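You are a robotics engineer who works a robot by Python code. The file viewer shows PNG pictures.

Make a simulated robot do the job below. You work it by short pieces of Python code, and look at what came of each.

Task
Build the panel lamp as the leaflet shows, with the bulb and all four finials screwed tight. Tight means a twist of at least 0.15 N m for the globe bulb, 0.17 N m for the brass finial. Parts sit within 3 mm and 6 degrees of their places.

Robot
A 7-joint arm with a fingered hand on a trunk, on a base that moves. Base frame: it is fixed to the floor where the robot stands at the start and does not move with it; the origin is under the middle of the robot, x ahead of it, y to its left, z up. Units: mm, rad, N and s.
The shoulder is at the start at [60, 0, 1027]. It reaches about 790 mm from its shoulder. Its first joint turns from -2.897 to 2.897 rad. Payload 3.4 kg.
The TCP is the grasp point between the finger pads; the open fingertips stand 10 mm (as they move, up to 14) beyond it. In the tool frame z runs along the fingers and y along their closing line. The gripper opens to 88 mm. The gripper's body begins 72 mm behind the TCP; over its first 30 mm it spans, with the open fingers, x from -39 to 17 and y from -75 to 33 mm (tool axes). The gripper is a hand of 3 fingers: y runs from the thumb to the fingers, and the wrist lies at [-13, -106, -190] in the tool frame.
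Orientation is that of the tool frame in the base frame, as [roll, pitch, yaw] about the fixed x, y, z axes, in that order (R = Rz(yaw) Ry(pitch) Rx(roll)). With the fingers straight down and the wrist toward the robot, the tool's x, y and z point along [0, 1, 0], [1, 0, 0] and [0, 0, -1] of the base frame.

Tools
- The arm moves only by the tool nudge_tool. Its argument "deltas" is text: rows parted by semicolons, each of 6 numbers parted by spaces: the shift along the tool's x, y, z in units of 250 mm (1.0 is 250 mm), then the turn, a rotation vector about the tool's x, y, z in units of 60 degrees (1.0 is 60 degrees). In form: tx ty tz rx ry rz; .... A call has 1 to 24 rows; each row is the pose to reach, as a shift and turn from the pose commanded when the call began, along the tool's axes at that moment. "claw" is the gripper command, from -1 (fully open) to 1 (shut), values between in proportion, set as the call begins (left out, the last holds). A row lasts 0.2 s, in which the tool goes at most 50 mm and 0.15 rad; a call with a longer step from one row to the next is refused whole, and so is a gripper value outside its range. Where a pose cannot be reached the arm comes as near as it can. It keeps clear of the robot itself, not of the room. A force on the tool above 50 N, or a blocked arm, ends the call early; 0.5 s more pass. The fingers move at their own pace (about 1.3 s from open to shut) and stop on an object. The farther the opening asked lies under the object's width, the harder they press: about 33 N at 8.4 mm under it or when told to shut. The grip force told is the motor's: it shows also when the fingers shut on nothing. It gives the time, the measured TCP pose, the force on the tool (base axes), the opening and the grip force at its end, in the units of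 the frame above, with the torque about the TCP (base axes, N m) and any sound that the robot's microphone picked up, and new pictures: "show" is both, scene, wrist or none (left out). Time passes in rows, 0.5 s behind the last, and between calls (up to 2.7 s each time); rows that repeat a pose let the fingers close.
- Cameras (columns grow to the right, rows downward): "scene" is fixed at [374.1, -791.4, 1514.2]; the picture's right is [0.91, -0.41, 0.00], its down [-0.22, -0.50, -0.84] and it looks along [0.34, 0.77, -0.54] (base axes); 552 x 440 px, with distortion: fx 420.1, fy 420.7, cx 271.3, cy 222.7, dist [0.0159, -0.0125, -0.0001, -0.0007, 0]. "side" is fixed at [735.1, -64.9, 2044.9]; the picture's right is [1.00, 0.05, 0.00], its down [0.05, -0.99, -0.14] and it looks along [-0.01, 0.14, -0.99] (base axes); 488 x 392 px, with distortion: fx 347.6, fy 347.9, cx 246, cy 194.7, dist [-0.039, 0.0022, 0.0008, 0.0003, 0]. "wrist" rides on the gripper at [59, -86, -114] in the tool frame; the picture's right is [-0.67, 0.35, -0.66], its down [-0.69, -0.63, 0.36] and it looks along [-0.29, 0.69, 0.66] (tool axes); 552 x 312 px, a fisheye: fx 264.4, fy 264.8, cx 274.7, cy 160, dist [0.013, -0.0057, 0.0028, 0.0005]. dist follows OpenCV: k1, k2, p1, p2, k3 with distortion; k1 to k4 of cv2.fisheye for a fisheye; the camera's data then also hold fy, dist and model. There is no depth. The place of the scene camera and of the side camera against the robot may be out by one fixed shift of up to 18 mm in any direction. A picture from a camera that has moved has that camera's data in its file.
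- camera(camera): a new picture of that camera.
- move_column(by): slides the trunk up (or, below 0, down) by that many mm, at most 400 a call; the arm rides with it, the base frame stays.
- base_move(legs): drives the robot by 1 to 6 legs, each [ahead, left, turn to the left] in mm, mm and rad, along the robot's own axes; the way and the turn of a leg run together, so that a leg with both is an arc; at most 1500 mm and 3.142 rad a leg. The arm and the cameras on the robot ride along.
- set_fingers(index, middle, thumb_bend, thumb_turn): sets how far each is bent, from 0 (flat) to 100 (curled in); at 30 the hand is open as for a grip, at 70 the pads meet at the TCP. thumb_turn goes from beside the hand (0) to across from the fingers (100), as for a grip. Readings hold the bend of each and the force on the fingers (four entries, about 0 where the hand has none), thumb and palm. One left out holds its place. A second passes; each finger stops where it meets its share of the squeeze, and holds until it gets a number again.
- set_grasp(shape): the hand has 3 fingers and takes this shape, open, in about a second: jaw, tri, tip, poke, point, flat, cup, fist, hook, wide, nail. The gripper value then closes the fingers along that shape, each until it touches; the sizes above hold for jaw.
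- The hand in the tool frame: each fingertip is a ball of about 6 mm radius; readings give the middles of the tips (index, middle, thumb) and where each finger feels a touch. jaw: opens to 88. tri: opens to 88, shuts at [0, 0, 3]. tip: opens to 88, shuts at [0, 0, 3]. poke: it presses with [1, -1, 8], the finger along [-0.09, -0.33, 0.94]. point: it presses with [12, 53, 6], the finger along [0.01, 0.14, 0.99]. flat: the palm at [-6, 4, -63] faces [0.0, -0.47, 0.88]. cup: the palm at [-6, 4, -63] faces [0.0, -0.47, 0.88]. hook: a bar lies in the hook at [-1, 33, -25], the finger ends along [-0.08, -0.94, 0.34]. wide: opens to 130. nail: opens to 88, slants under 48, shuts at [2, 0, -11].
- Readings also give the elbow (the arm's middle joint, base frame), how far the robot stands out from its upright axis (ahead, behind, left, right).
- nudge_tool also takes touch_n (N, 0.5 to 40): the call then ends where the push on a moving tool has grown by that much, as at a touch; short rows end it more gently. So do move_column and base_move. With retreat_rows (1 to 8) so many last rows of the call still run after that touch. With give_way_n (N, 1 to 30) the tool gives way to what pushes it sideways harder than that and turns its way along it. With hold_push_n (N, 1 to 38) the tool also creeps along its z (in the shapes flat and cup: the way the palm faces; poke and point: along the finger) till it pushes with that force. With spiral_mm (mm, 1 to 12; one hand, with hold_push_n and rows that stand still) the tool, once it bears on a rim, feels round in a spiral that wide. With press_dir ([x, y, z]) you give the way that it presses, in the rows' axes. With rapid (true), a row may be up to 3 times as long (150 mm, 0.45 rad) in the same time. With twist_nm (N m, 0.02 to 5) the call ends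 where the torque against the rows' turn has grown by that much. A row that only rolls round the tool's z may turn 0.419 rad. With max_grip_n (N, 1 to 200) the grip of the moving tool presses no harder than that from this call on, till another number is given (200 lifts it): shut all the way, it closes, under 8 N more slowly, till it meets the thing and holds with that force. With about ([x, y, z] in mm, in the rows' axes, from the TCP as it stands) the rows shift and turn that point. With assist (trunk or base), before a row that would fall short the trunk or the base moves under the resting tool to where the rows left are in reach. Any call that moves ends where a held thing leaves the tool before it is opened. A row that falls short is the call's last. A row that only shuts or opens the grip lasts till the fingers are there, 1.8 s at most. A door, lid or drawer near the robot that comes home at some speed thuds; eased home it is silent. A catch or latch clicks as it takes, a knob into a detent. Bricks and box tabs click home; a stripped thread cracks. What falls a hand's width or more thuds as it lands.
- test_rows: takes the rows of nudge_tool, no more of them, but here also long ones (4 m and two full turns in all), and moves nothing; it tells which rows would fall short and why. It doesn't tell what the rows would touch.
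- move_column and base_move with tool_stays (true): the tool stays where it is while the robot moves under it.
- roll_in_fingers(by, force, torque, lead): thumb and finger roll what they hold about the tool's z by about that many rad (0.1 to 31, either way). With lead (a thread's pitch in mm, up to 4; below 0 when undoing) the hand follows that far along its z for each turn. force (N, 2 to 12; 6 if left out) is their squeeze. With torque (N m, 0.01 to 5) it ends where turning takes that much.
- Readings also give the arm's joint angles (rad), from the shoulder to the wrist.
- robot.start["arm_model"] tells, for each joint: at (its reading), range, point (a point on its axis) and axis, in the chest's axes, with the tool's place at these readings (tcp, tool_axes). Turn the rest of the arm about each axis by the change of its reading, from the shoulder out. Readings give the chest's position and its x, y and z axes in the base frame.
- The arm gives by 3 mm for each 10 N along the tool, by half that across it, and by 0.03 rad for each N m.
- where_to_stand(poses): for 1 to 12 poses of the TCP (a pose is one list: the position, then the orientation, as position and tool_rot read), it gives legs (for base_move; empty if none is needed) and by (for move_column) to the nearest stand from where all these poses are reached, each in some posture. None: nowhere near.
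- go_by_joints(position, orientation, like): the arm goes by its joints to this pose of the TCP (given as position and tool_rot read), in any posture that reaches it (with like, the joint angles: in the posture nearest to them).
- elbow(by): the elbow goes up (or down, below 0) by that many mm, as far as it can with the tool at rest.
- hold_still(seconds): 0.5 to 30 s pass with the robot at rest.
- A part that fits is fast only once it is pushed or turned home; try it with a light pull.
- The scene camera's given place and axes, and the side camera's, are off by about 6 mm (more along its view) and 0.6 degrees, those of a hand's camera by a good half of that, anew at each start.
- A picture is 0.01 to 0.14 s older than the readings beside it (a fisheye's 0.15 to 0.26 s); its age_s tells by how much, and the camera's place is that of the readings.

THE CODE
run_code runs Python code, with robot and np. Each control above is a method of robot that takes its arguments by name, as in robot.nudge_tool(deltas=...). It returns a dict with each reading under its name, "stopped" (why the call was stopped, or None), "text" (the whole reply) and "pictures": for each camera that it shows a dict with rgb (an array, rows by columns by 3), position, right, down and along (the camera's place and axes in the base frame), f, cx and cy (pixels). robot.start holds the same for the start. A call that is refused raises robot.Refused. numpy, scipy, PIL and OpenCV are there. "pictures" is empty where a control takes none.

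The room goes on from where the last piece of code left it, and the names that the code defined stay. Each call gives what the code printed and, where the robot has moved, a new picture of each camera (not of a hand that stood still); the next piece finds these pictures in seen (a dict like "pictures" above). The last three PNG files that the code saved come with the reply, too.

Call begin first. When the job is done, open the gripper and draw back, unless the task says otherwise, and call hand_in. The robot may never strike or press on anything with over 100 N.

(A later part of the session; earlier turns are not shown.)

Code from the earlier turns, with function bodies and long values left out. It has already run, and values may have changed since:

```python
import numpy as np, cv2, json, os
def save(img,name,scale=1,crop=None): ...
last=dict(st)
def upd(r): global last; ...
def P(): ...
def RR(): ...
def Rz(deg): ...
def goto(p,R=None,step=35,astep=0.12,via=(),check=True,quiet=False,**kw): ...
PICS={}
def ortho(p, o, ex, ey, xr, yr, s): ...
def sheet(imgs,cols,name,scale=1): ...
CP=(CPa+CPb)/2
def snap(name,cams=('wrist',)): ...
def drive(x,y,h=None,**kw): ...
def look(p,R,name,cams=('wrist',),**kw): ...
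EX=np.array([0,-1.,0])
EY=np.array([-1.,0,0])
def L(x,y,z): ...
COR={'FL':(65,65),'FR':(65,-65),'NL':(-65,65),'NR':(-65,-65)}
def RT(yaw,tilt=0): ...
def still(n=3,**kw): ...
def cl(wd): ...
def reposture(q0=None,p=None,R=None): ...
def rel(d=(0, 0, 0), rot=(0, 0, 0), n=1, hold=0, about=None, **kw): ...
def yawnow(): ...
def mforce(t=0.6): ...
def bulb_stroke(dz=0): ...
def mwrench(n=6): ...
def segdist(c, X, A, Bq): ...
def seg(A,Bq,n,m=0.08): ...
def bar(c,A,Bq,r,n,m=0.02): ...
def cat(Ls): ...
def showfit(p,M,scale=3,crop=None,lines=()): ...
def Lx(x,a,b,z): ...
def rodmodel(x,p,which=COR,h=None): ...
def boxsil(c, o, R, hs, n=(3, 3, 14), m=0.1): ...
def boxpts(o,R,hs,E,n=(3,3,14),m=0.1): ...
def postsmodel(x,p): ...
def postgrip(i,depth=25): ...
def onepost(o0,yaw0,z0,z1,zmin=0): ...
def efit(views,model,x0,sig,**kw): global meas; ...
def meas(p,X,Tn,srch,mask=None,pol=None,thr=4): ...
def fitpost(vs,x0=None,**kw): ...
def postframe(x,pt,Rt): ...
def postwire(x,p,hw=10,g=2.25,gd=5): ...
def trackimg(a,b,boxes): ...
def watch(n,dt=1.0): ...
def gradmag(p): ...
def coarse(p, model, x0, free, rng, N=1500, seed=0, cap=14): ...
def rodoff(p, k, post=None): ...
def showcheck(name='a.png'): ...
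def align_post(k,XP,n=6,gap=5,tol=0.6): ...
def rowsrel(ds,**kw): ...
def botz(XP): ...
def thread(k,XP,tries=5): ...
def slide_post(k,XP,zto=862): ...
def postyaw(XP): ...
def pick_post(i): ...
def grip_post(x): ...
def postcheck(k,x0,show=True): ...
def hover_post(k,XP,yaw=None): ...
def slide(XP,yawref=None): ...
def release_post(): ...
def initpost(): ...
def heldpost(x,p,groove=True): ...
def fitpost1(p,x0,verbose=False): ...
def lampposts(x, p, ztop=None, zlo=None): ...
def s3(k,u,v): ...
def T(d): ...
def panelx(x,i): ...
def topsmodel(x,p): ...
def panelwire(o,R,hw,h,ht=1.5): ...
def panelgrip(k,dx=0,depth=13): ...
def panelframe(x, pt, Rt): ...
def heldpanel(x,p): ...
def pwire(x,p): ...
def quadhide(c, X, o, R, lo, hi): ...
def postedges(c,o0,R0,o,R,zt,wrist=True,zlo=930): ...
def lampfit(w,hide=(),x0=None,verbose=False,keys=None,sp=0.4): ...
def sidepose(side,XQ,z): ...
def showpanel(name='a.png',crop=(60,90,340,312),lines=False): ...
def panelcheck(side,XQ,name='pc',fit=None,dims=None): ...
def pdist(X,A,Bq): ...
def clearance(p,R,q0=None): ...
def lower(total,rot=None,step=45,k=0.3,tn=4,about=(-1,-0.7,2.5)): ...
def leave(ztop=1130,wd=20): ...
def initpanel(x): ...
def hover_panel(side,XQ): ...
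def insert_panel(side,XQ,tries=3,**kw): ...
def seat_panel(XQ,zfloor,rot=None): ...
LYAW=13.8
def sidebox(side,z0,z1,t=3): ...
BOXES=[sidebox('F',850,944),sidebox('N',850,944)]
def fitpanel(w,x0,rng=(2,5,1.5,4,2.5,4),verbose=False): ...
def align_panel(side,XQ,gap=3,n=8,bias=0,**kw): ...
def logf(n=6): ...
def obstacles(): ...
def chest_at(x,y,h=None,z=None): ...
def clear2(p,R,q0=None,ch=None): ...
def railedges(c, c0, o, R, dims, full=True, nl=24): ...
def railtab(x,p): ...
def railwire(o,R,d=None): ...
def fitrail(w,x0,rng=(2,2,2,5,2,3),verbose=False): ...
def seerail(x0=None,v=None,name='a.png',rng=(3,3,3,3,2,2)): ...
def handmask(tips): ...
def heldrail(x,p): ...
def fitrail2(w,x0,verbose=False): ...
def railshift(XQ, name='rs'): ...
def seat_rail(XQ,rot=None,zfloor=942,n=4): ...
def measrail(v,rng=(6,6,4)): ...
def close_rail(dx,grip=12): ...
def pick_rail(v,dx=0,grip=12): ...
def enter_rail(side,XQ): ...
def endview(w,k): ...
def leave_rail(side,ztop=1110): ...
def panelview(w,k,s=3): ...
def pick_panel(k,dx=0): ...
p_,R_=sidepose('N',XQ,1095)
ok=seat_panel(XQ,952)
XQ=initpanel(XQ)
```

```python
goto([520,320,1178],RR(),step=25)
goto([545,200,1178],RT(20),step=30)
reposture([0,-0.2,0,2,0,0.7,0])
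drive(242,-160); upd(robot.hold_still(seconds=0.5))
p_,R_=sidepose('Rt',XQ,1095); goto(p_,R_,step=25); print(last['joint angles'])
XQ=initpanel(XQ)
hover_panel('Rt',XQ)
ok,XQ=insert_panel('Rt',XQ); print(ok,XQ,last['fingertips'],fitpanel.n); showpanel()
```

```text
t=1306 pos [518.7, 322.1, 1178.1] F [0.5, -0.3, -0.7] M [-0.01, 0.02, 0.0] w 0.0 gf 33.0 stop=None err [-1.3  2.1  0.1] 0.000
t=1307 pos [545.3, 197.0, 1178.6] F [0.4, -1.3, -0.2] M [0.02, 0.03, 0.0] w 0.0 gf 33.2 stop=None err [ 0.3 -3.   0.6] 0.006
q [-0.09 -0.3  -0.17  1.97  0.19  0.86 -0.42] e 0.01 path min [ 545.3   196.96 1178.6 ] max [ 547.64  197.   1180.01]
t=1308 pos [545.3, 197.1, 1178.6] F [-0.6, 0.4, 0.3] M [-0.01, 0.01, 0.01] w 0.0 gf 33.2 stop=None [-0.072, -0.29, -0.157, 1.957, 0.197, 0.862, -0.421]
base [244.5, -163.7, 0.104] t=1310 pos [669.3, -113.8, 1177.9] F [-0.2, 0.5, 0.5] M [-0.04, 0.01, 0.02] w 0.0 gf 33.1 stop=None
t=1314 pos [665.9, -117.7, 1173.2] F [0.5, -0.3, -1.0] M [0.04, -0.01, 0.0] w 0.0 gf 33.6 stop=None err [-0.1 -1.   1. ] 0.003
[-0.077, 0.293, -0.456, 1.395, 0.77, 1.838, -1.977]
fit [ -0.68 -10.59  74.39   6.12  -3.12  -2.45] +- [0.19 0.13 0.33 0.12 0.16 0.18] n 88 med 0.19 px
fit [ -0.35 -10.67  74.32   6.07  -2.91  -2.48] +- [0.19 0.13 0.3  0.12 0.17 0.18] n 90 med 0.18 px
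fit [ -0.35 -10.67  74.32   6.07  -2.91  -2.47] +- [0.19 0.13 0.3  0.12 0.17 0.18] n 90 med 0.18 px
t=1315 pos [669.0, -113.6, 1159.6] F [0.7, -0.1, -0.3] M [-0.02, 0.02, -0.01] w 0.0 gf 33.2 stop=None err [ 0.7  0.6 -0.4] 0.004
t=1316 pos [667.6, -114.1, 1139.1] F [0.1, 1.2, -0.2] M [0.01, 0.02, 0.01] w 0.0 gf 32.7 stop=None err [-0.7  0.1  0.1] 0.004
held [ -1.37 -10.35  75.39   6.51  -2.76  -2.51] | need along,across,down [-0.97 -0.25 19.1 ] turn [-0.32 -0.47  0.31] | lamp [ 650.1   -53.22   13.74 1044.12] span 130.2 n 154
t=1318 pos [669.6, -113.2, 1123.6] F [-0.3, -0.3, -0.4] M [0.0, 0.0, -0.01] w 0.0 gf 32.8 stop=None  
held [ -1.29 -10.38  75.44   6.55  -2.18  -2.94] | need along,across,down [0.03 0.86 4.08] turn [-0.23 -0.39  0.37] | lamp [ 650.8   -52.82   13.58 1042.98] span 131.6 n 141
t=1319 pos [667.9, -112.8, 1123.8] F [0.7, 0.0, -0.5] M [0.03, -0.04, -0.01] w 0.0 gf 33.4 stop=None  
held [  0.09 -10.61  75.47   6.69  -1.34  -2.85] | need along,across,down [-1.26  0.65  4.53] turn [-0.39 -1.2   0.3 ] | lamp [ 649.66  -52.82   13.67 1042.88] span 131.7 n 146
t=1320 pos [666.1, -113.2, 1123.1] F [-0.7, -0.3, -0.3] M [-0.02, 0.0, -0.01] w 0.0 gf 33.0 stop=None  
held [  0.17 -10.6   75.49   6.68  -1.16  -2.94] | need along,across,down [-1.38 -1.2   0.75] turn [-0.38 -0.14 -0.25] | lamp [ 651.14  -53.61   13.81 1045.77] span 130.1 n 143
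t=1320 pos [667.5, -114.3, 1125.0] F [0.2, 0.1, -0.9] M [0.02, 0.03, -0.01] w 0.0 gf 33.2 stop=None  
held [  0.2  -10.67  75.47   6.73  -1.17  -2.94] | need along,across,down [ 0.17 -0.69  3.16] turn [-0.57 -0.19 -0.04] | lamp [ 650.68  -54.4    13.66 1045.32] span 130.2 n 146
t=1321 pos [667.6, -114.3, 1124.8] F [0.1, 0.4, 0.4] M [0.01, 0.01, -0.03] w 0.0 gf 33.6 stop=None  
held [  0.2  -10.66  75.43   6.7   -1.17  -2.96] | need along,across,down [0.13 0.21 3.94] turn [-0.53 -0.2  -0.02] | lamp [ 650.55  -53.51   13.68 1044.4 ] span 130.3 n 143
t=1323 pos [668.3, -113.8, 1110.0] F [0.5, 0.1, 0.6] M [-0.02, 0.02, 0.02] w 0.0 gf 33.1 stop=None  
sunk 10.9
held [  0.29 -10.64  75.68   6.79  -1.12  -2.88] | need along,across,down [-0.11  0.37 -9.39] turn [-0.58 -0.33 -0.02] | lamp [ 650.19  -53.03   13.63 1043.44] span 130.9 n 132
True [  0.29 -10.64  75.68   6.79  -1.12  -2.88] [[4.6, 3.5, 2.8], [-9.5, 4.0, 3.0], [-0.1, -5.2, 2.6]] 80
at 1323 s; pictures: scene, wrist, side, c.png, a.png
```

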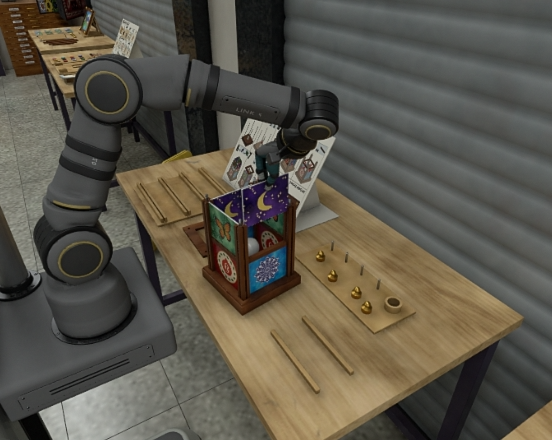

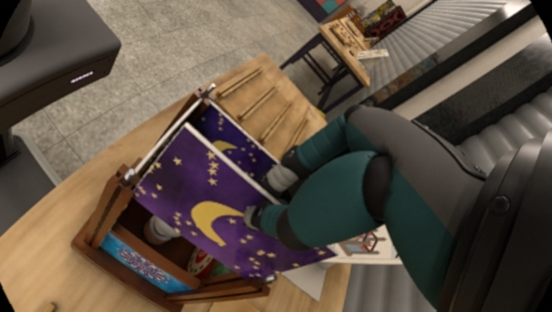

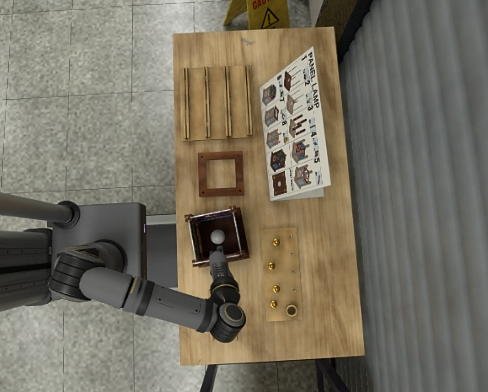

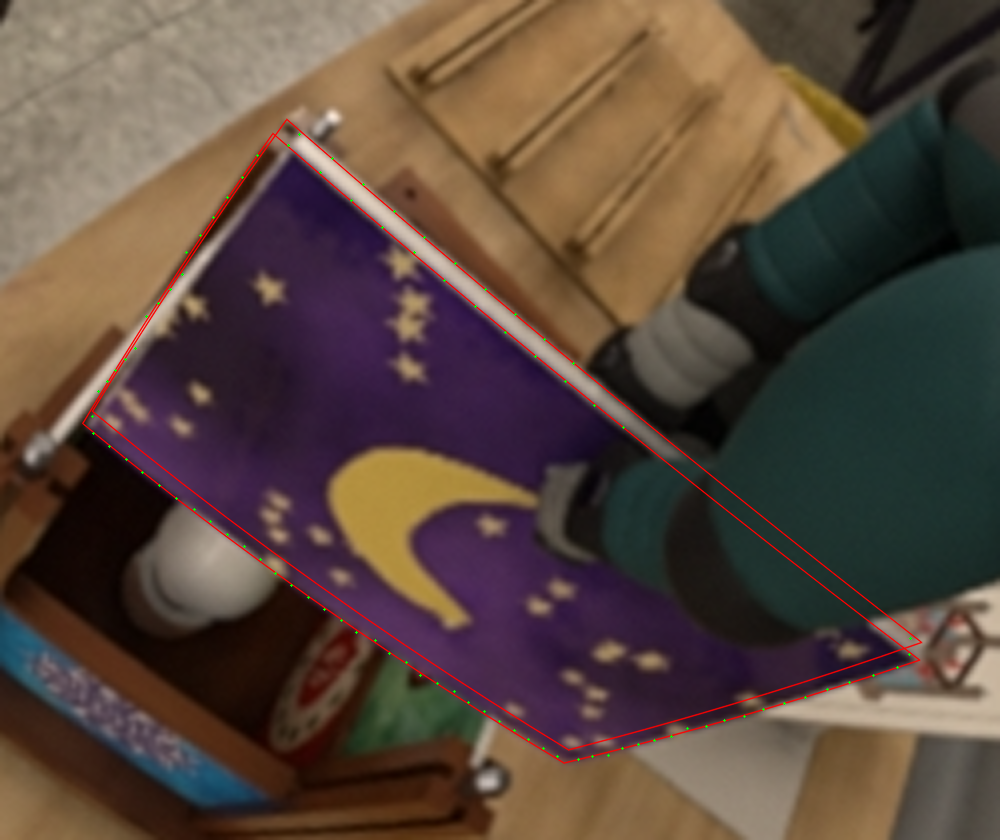

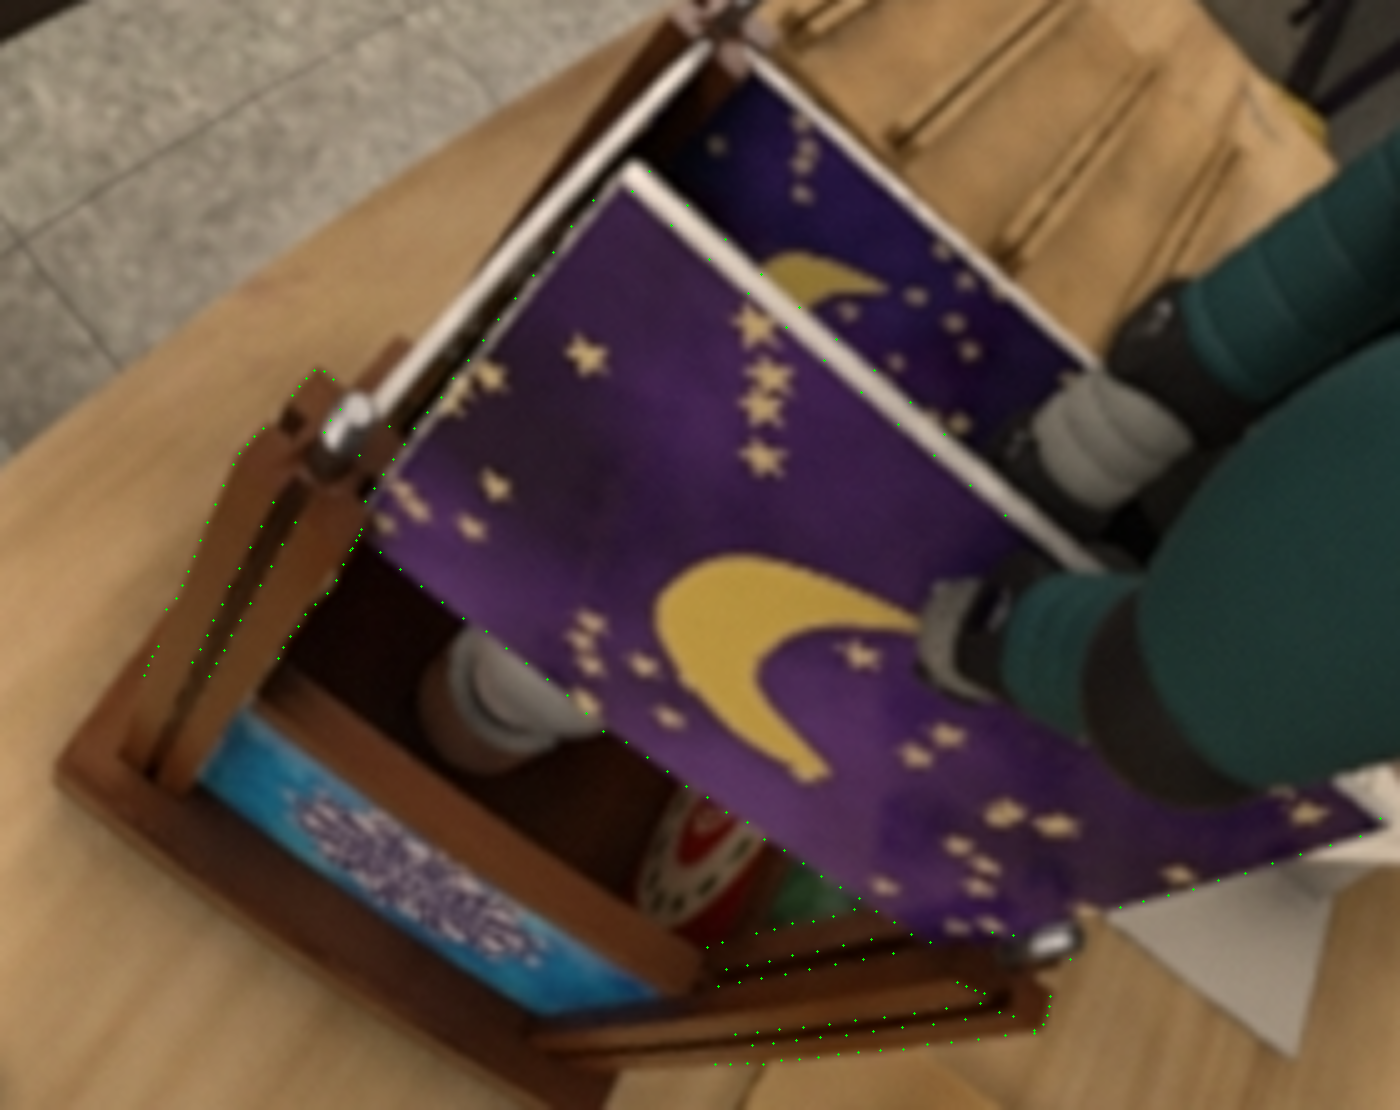

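```python
ok=seat_panel(XQ,952); print(ok)
assert ok
save(snap('seatU')['rgb'],'b.png',4,(60,80,380,312)); leave(1125); BOXES[3]=sidebox('Rt',852,1043,5)
Rv=RT(LYAW,-25); cpos=L(0,0,1235); pv=cpos-Rv@CP
print(pv,clear2(pv,Rv))
w7=look(pv,Rv,'top1',step=25,claw=cl(20))
save(ortho(w7,L(0,0,1042.5),-Rz(LYAW)[:,1],-Rz(LYAW)[:,0],(-90,90),(-90,90),6),'a.png')
```

```text
t=1325 pos [669.2, -113.8, 1074.4] F [-0.1, -0.1, -0.7] M [-0.01, 0.02, 0.0] w 0.0 gf 33.5 stop=None [-0.77, -0.34, -0.17] 
t=1327 pos [668.2, -112.9, 1040.7] F [-1.4, -0.4, 0.5] M [-0.03, 0.01, -0.01] w 0.0 gf 33.1 stop=None [-1.75, -0.79, -0.36] 
t=1329 pos [668.7, -114.9, 1031.0] F [-1.2, -0.9, -0.5] M [0.0, -0.03, 0.01] w 0.0 gf 32.8 stop=stopped in row 6: the force on the tool changed by as much as was asked; the commanded pose now lies on the row's line, as far along as the tool got  ["stopped in row 6: the force on the tool changed by as much as was asked; the commanded pose now lies on the row's line, as far along as the tool got"]
TCP z 1031.0 expected 1027.6785700333373
False
Traceback (most recent call last):
  File "code152", line 2, in <module>
    assert ok
           ^^
AssertionError
at 1329 s; pictures: scene, wrist, side
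```

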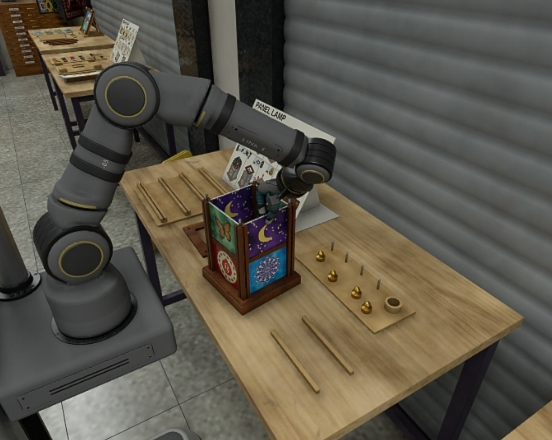

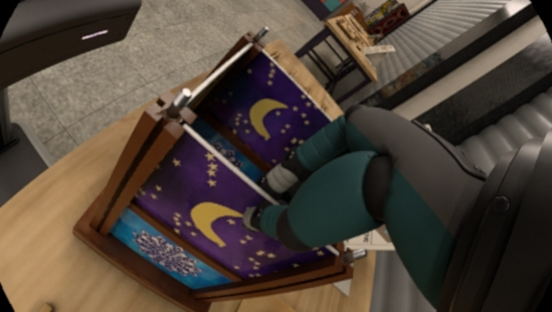

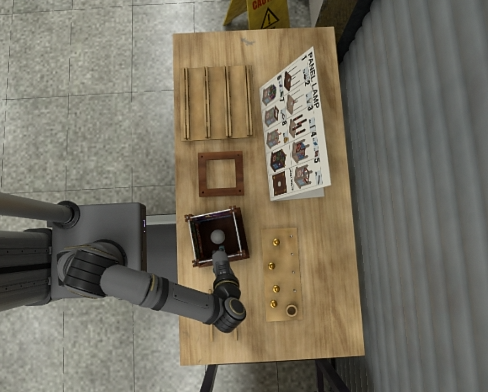

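```python
r=rel([-0.5,-0.2,-4],n=6,touch_n=4); print(P()[2]-XQ[2])
w=snap('seatU'); sheet([endview(w,k) for k in('NR','FR')],2,'b.png')
```

```text
t=1330 pos [668.9, -114.6, 1032.0] F [-1.0, -0.8, 1.2] M [0.01, -0.01, -0.02] w 0.0 gf 33.0 stop=stopped in row 5: the force on the tool changed by as much as was asked; the commanded pose now lies on the row's line, as far along as the tool got  ["stopped in row 5: the force on the tool changed by as much as was asked; the commanded pose now lies on the row's line, as far along as the tool got"]
956.3214299666625
at 1330 s; pictures: scene, wrist, side, b.png
```

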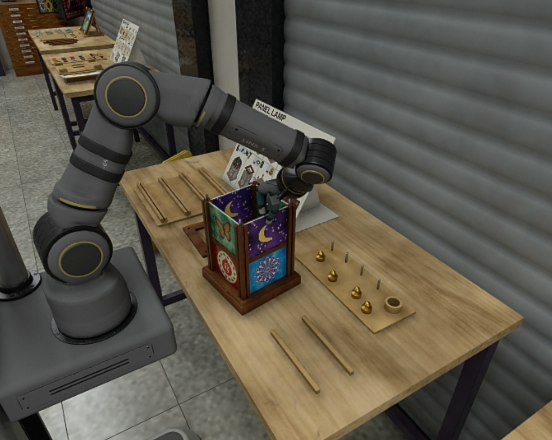

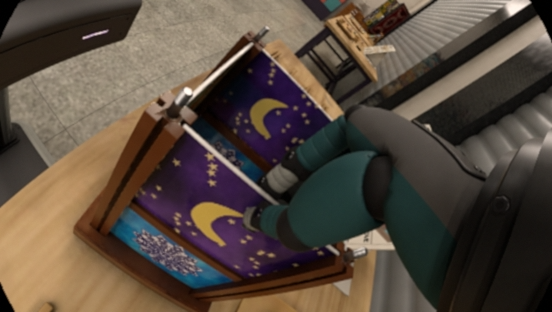

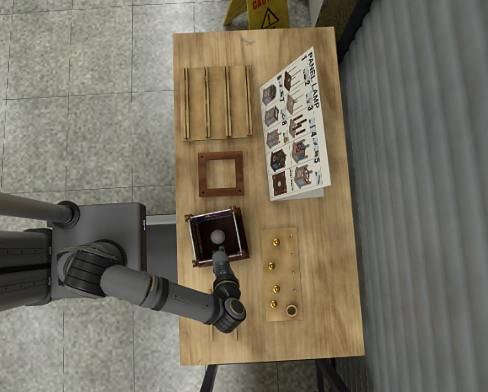

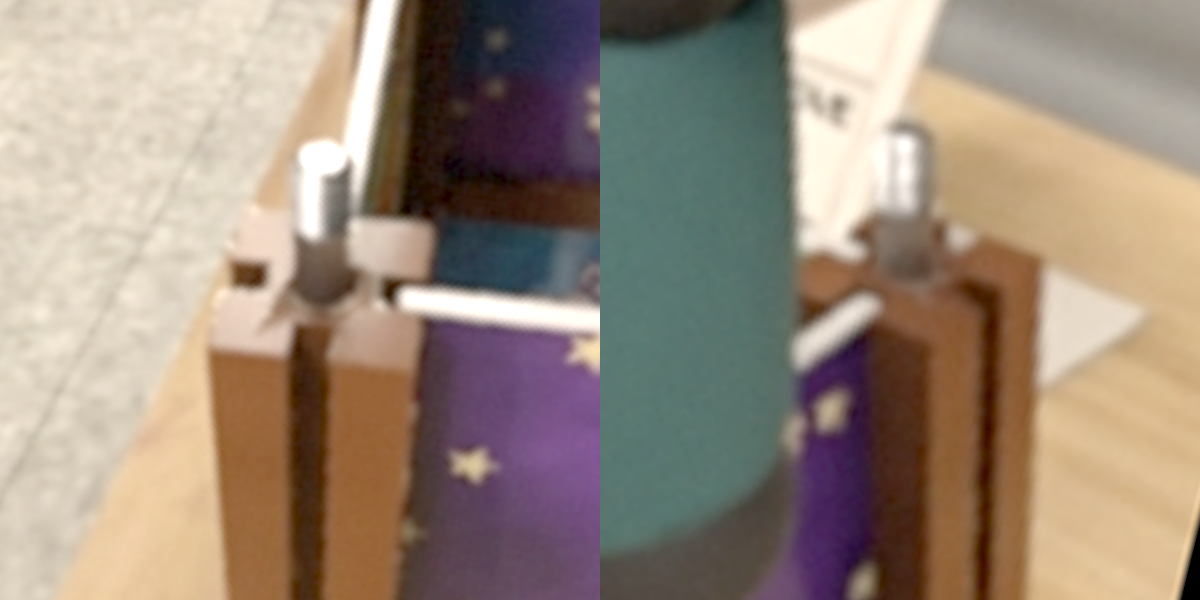

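```python
leave(1125); BOXES[3]=sidebox('Rt',852,1043,5)
Rv=RT(LYAW,-25); cpos=L(0,0,1235); pv=cpos-Rv@CP
print(pv,clear2(pv,Rv))
w7=look(pv,Rv,'top1',step=25,claw=cl(20))
save(ortho(w7,L(0,0,1042.5),-Rz(LYAW)[:,1],-Rz(LYAW)[:,0],(-90,90),(-90,90),6),'a.png')
```

```text
t=1337 pos [668.4, -114.2, 1125.9] F [0.9, 0.2, 0.1] M [0.01, 0.0, 0.0] w 20.4 gf 0.0 stop=None err [-0.6  0.3  0.9] 0.000
[ 779.28  -77.98 1168.83] ({}, 0.1, array([ 0.02, -0.11, -0.  ,  2.03,  0.78,  0.21, -0.85]), 'elbow', array([ 308., -156., 1370.]))
t=1340 pos [778.5, -76.2, 1169.4] F [-0.3, -0.3, -0.8] M [-0.02, 0.02, 0.02] w 20.4 gf 0.0 stop=None err [-0.8  1.8  0.6] 0.009
top1 [-0.159, -0.108, -0.178, 2.019, 0.71, 0.206, -0.796]
at 1340 s; pictures: scene, wrist, side, a.png
```

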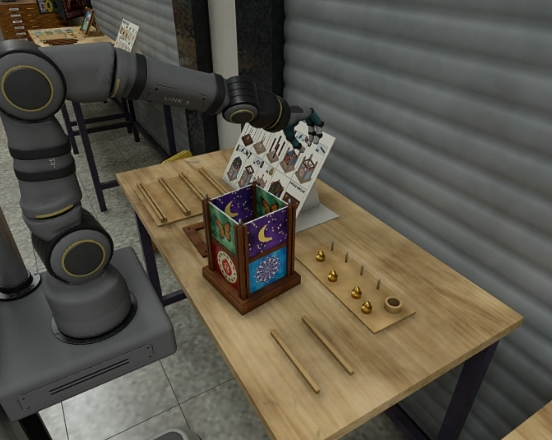

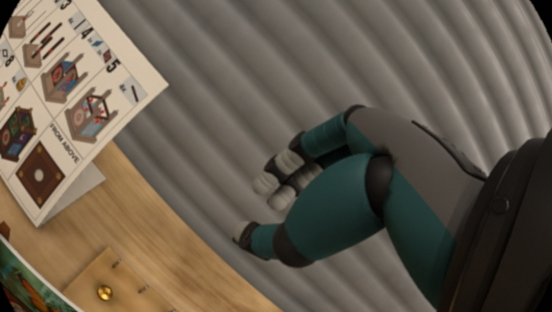

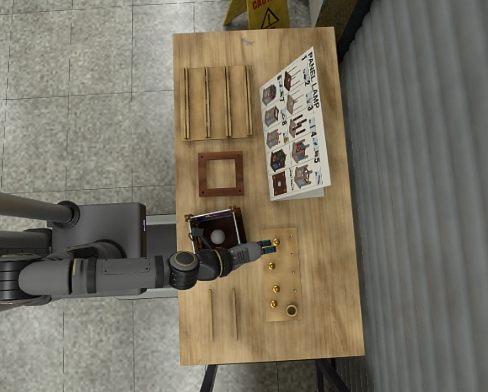

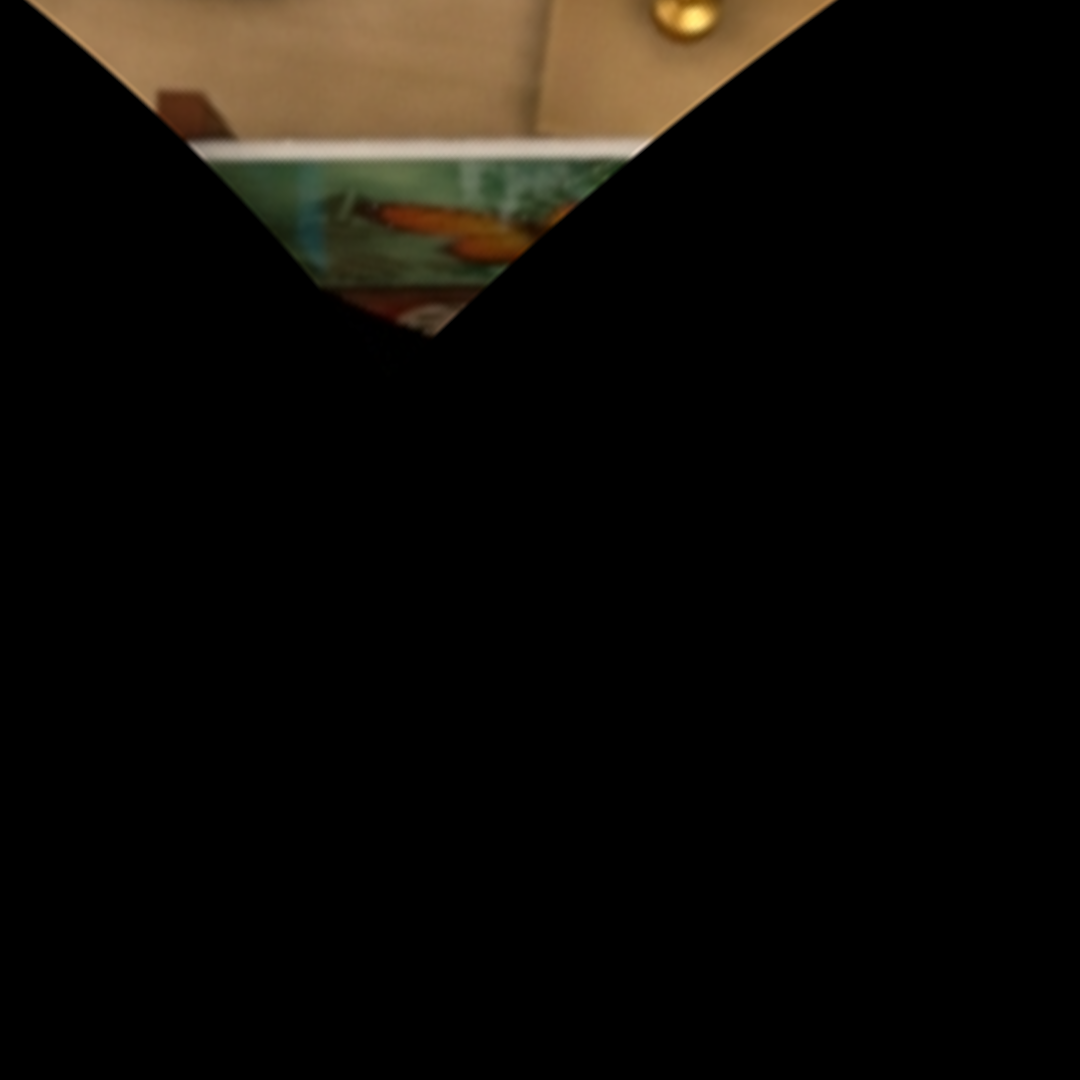

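```python
Rv=RT(LYAW,25); cpos=L(-10,5,1260); pv=cpos-Rv@CP
print(pv,clear2(pv,Rv))
w7=look(pv,Rv,'top1',step=25,claw=cl(20),via=[(np.array([720,-85,1160.]),RT(LYAW))])
save(ortho(w7,L(0,0,1042.5),-Rz(LYAW)[:,1],-Rz(LYAW)[:,0],(-90,90),(-90,90),6),'a.png')
```

```text
[ 677.48  -97.83 1125.46] ({}, 0.0, array([-0.22,  0.07, -0.22,  1.68,  0.05,  1.18, -0.15]), 'elbow', array([ 355., -147., 1364.]))
t=1342 pos [677.7, -99.5, 1126.5] F [0.1, -0.1, 0.0] M [0.01, 0.01, 0.0] w 20.4 gf 0.1 stop=None err [ 0.2 -1.7  1. ] 0.011
top1 [0.019, 0.077, 0.026, 1.674, 0.028, 1.182, -0.129]
at 1343 s; pictures: scene, wrist, side, a.png
```

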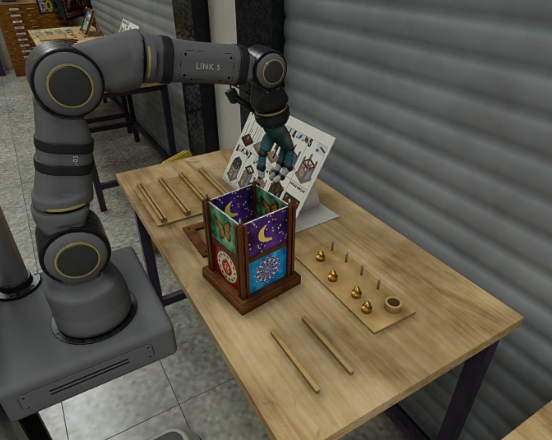

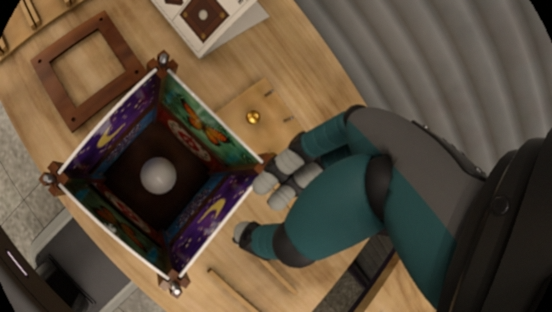

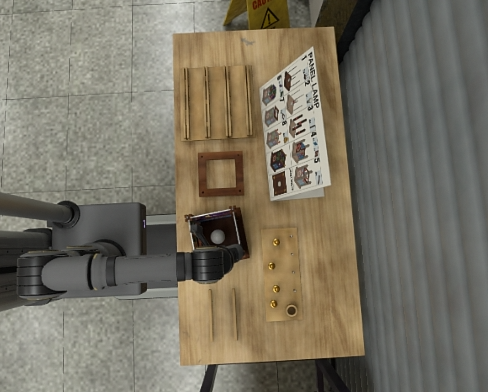

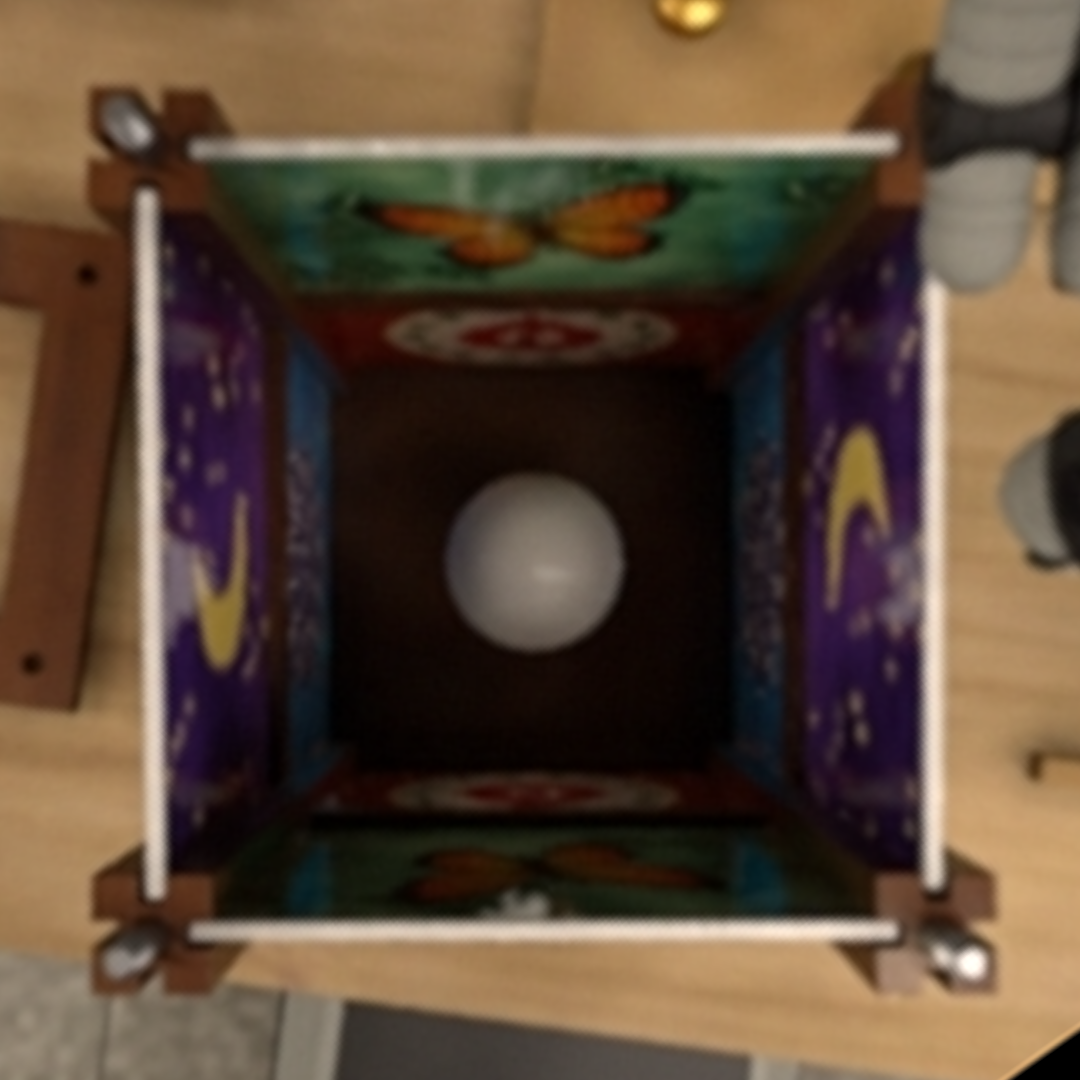

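```python
goto([680,-100,1140],RT(10),step=30)
drive(120,50); upd(robot.hold_still(seconds=0.5))
FRM=np.array([639,169.5,5.6])
Rv=RT(FRM[2],25); pv=np.array([625,175,1040.])-Rv@CP
print(pv,clear2(pv,Rv))
w8=look(pv,Rv,'fr1',step=25,claw=cl(88),via=[(np.array([640,140,1130.]),RT(FRM[2],10))],touch_n=4)
w9=look([570,165,880],RT(FRM[2]),'fr2',step=25,touch_n=4,claw=cl(44))
Rf=Rz(FRM[2])
sheet([ortho(w,np.r_[FRM[:2],826],-Rf[:,1],-Rf[:,0],(-95,95),(-95,95),4) for w in(w8,w9)],2,'a.png')
```

```text
t=1344 pos [681.0, -98.9, 1140.2] F [0.1, 0.0, 0.7] M [0.04, -0.03, -0.01] w 20.4 gf 0.1 stop=None err [1.  1.1 0.2] 0.004
base [117.9, 50.2, 0.109] t=1346 pos [556.3, 116.3, 1138.7] F [0.3, 0.2, -1.2] M [-0.01, 0.01, 0.03] w 20.4 gf 0.0 stop=None
[656.64 124.06 905.46] ({'fore': '68 rods', 'wrist': '53 rods', 'flange': '40 posts', 'palm': '59 posts'}, 0.0, array([-0.04,  0.72, -0.05,  1.49,  0.04,  0.72, -0.01]), 'elbow', array([ 373.,   85., 1280.]))
t=1360 pos [656.8, 123.3, 907.2] F [-0.5, -0.1, 0.1] M [0.03, 0.03, -0.01] w 82.1 gf 0.0 stop=None err [ 0.2 -0.8  1.7] 0.006
fr1 [0.03, 0.719, 0.045, 1.487, -0.047, 0.731, 0.042]
t=1365 pos [570.3, 166.8, 879.6] F [-0.7, 0.9, 0.6] M [-0.01, 0.03, 0.0] w 43.3 gf 0.0 stop=None err [ 0.3  1.8 -0.4] 0.005
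fr2 [-0.553, 0.431, -0.386, 2.286, -0.014, -0.182, 0.272]
at 1365 s; pictures: scene, wrist, side, a.png
```

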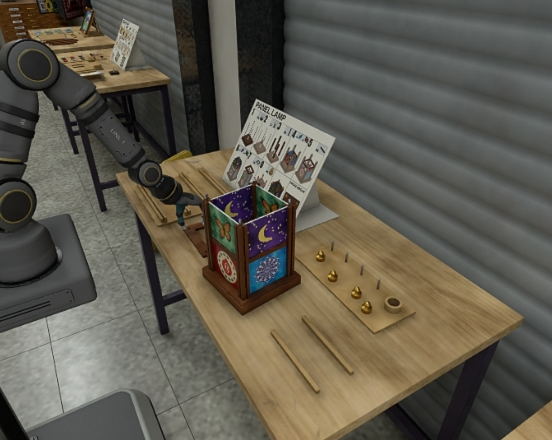

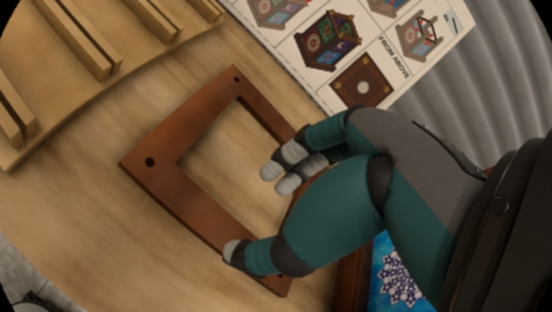

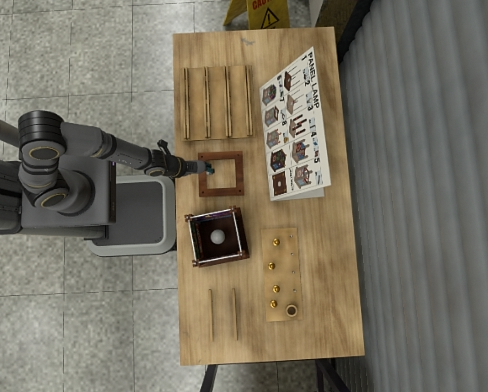

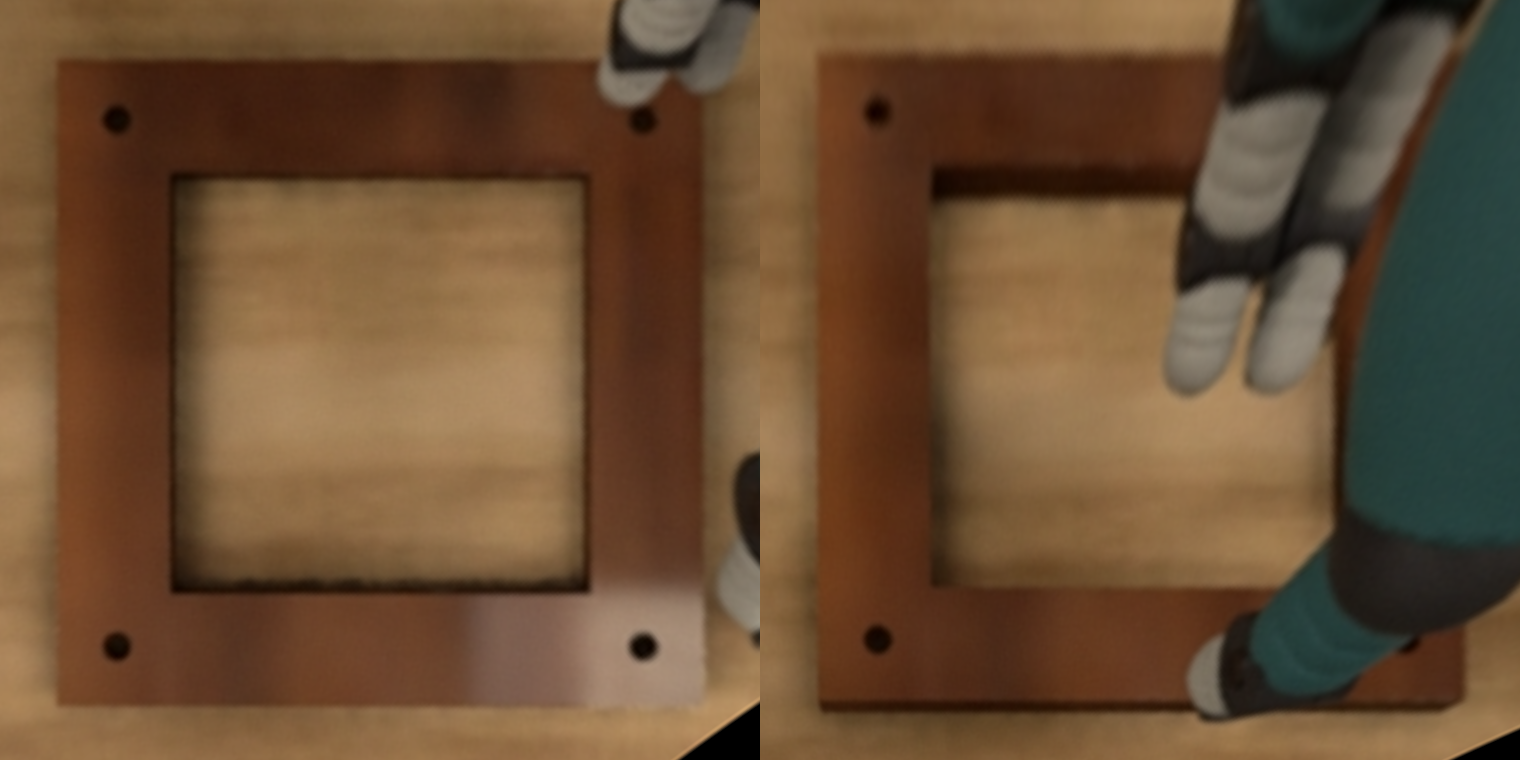

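```python
FD=np.array([80,52,6,3.4])
def circ(o,R,r,n=14):
    t=np.arange(n)*2*np.pi/n; return o+r*(np.cos(t)[:,None]*R[:,0]+np.sin(t)[:,None]*R[:,1]), -np.sin(t)[:,None]*R[:,0]+np.cos(t)[:,None]*R[:,1]
def frameedges(c0,o,R,d):
    # o: middle of the top face; R: z down; c0: camera in the frame's axes (fixes which edges show)
    ho,hi,th,hr=d; f=lambda *a:o+R@np.array(a,float); Ls=[]
    for ax in(0,1):
        g=(lambda u,v,z:f(u,v,z)) if ax==1 else (lambda u,v,z:f(v,u,z))
        for s in(-1,1):
            Ls.append(seg(g(-ho,s*ho,0),g(ho,s*ho,0),24,0.03)); Ls.append(seg(g(-hi,s*hi,0),g(hi,s*hi,0),16,0.04))
            if s*c0[ax]>80+35: Ls.append(seg(g(-ho,s*ho,th),g(ho,s*ho,th),24,0.03))
            if s*c0[ax]<52-45: Ls.append(seg(g(-hi,s*hi,th),g(hi,s*hi,th),14,0.1))
    for a in(-65,65):
        for b in(-65,65): Ls.append(circ(f(a,b,0),R,hr))
    return cat(Ls)
def frametab(x,p):
    R=RT(x[3]); o=np.array(x[:3]); return frameedges(RT(FRM[2]).T@(p['position']-np.r_[FRM[:2],826]),o,R,x[4:8] if len(x)>4 else FD)
x,cs,Ms=efit([w8,w9],frametab,np.r_[639,169.5,826,5.6,FD],[4,4,1.5,2,2,2,2,1],srchs=(3,2,1.2,1),camsig=(1,0.3))
save(showfit(cs[1],Ms[1],4,(100,50,330,312)),'a.png')
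for w,k in((PICS['seatU_wrist'],'NR'),):
    save(ortho(w,L(*COR[k],1055),np.cross([0,0,-1],(L(*COR[k],1055)-w['position'])/np.linalg.norm((L(*COR[k],1055)-w['position'])[:2])),[0,0,-1],(-15,15),(-15,20),20),'b.png')
save(ortho(PICS['rm_wrist'],np.r_[697,240,826],EX,EY,(-15,15),(-15,15),20),'c.png')
```

```text
fit [638.   169.7  828.48   5.61  79.88  52.04   7.25   3.24] +- [0.81 1.16 0.8  0.59 0.07 0.06 0.17 0.04] n 384 med 0.08 px
at 1365 s; pictures: a.png, b.png, c.png
```

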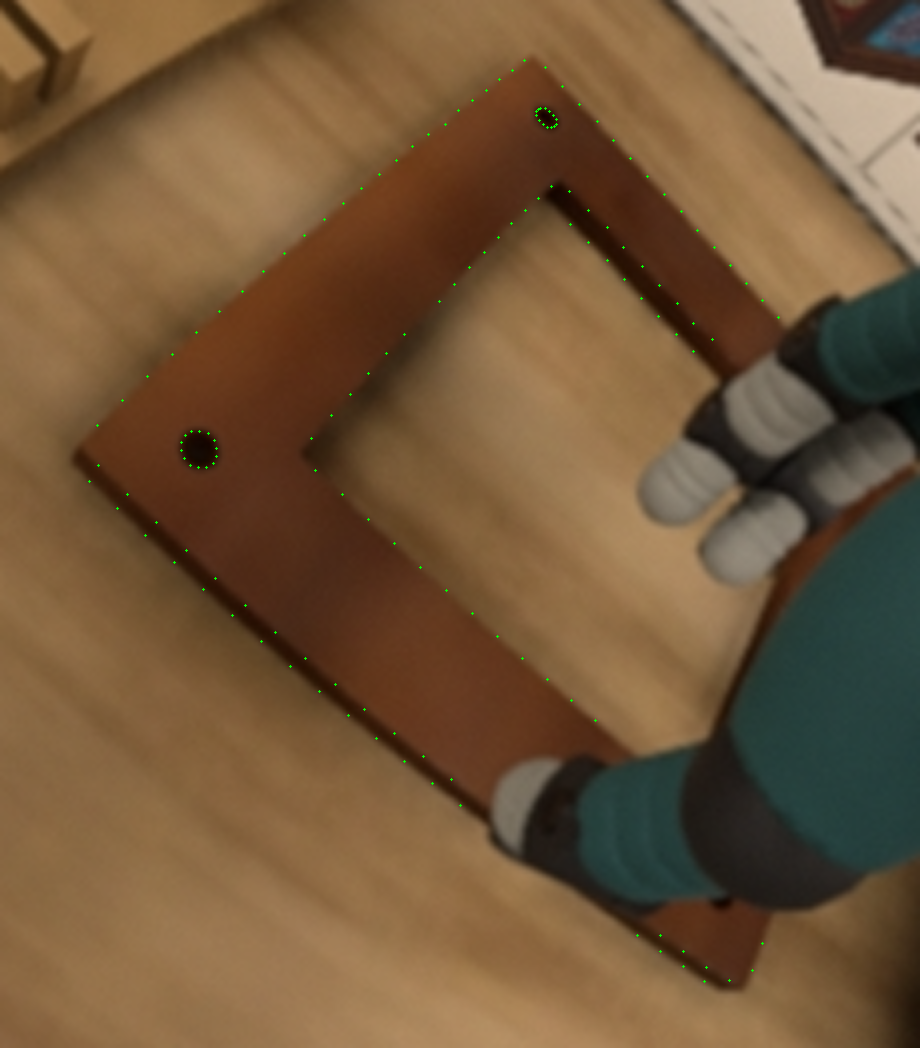

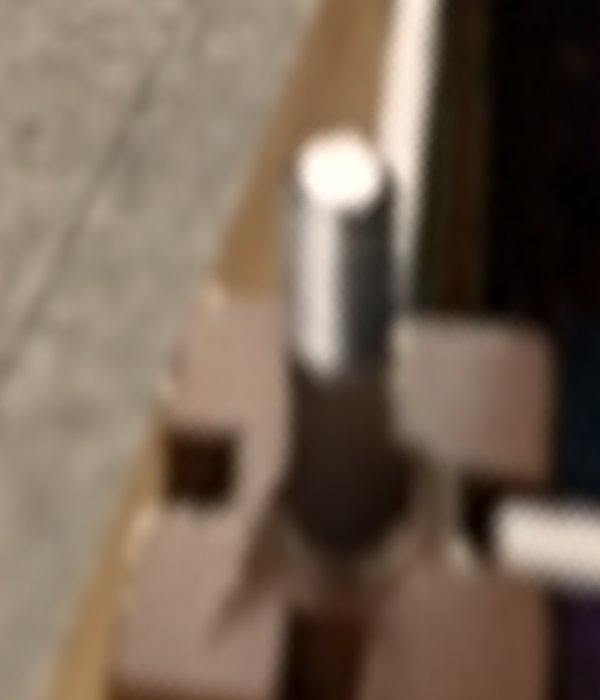

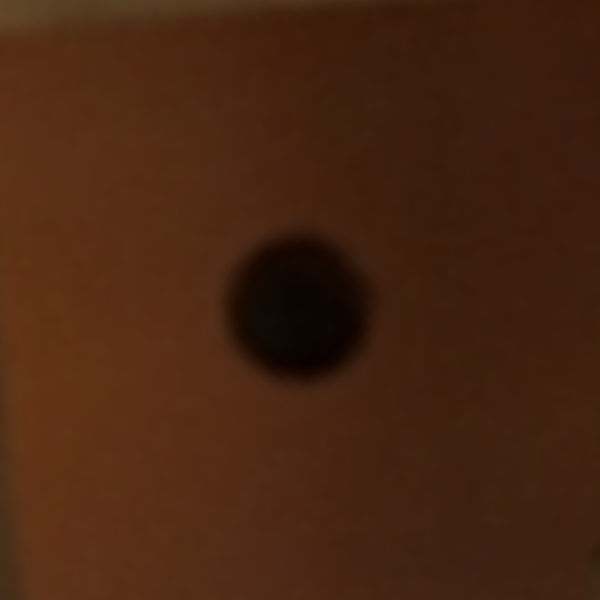

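```python
FRM=np.array([638,169.7,5.6]); FD=np.array([79.9,52,7.6,3.3])
r=upd(robot.set_grasp(shape='nail')); print(r['text'])
ims=[]
for wd in(50,42,36,28):
    r=still(4,claw=cl(wd)); print(wd,r['grip_width'],r['fingertips'],r['bend']); ims.append(snap('n%d'%wd)['rgb'][90:312,180:420])
sheet(ims,2,'a.png',2.5)
```

```text
clock: 1366.3
position: [570.5, 167.2, 879.4]
tool_rot: [3.138, 0.001, 1.67]
force: [0.2, 0.2, -0.6]
moment: [-0.01, -0.02, -0.01]
grip_width: 81.2
gripper_force: 0.0
shape: nail
bend: [31.0, 91.0, 33.0, 98.0]
finger forces: [0.0, 0.0, 0.0, 0.0, 0.0, 0.0]
fingertips: [[0.5, 48.2, 2.5], [-8.2, -3.1, -37.8], [0.4, -49.7, 0.8]]
joint angles: [-0.553, 0.431, -0.386, 2.286, -0.014, -0.182, 0.272]
elbow: [294.7, 132.8, 1330.3]
trunk travel left (down, up): [-580.0, 10.0]
robot x, y, heading: [118.0, 50.0, 0.109]
stands out: [517.0, 277.0, 268.0, 256.0]
chest position: [117.4, 52.4, 1105.8]
chest axes: [[0.9944, 0.1057, 0.0003], [-0.1057, 0.9944, -0.0007], [-0.0004, 0.0007, 1.0]]
50 49.8 [[-0.5, 30.7, -8.9], [-8.0, -2.9, -38.8], [-0.1, -31.0, -9.9]] [53.0, 93.0, 38.0, 100.0]
42 41.0 [[-0.6, 25.5, -10.4], [-7.6, -3.6, -41.0], [0.3, -26.9, -10.6]] [59.0, 93.0, 38.0, 100.0]
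36 35.7 [[1.6, 24.0, -11.4], [-7.6, -3.6, -41.0], [1.1, -25.3, -10.6]] [62.0, 93.0, 42.0, 100.0]
28 28.2 [[1.3, 19.0, -10.7], [-7.2, -3.4, -40.0], [0.8, -20.6, -10.9]] [68.0, 93.0, 50.0, 100.0]
at 1373 s; pictures: scene, wrist, side, a.png
```

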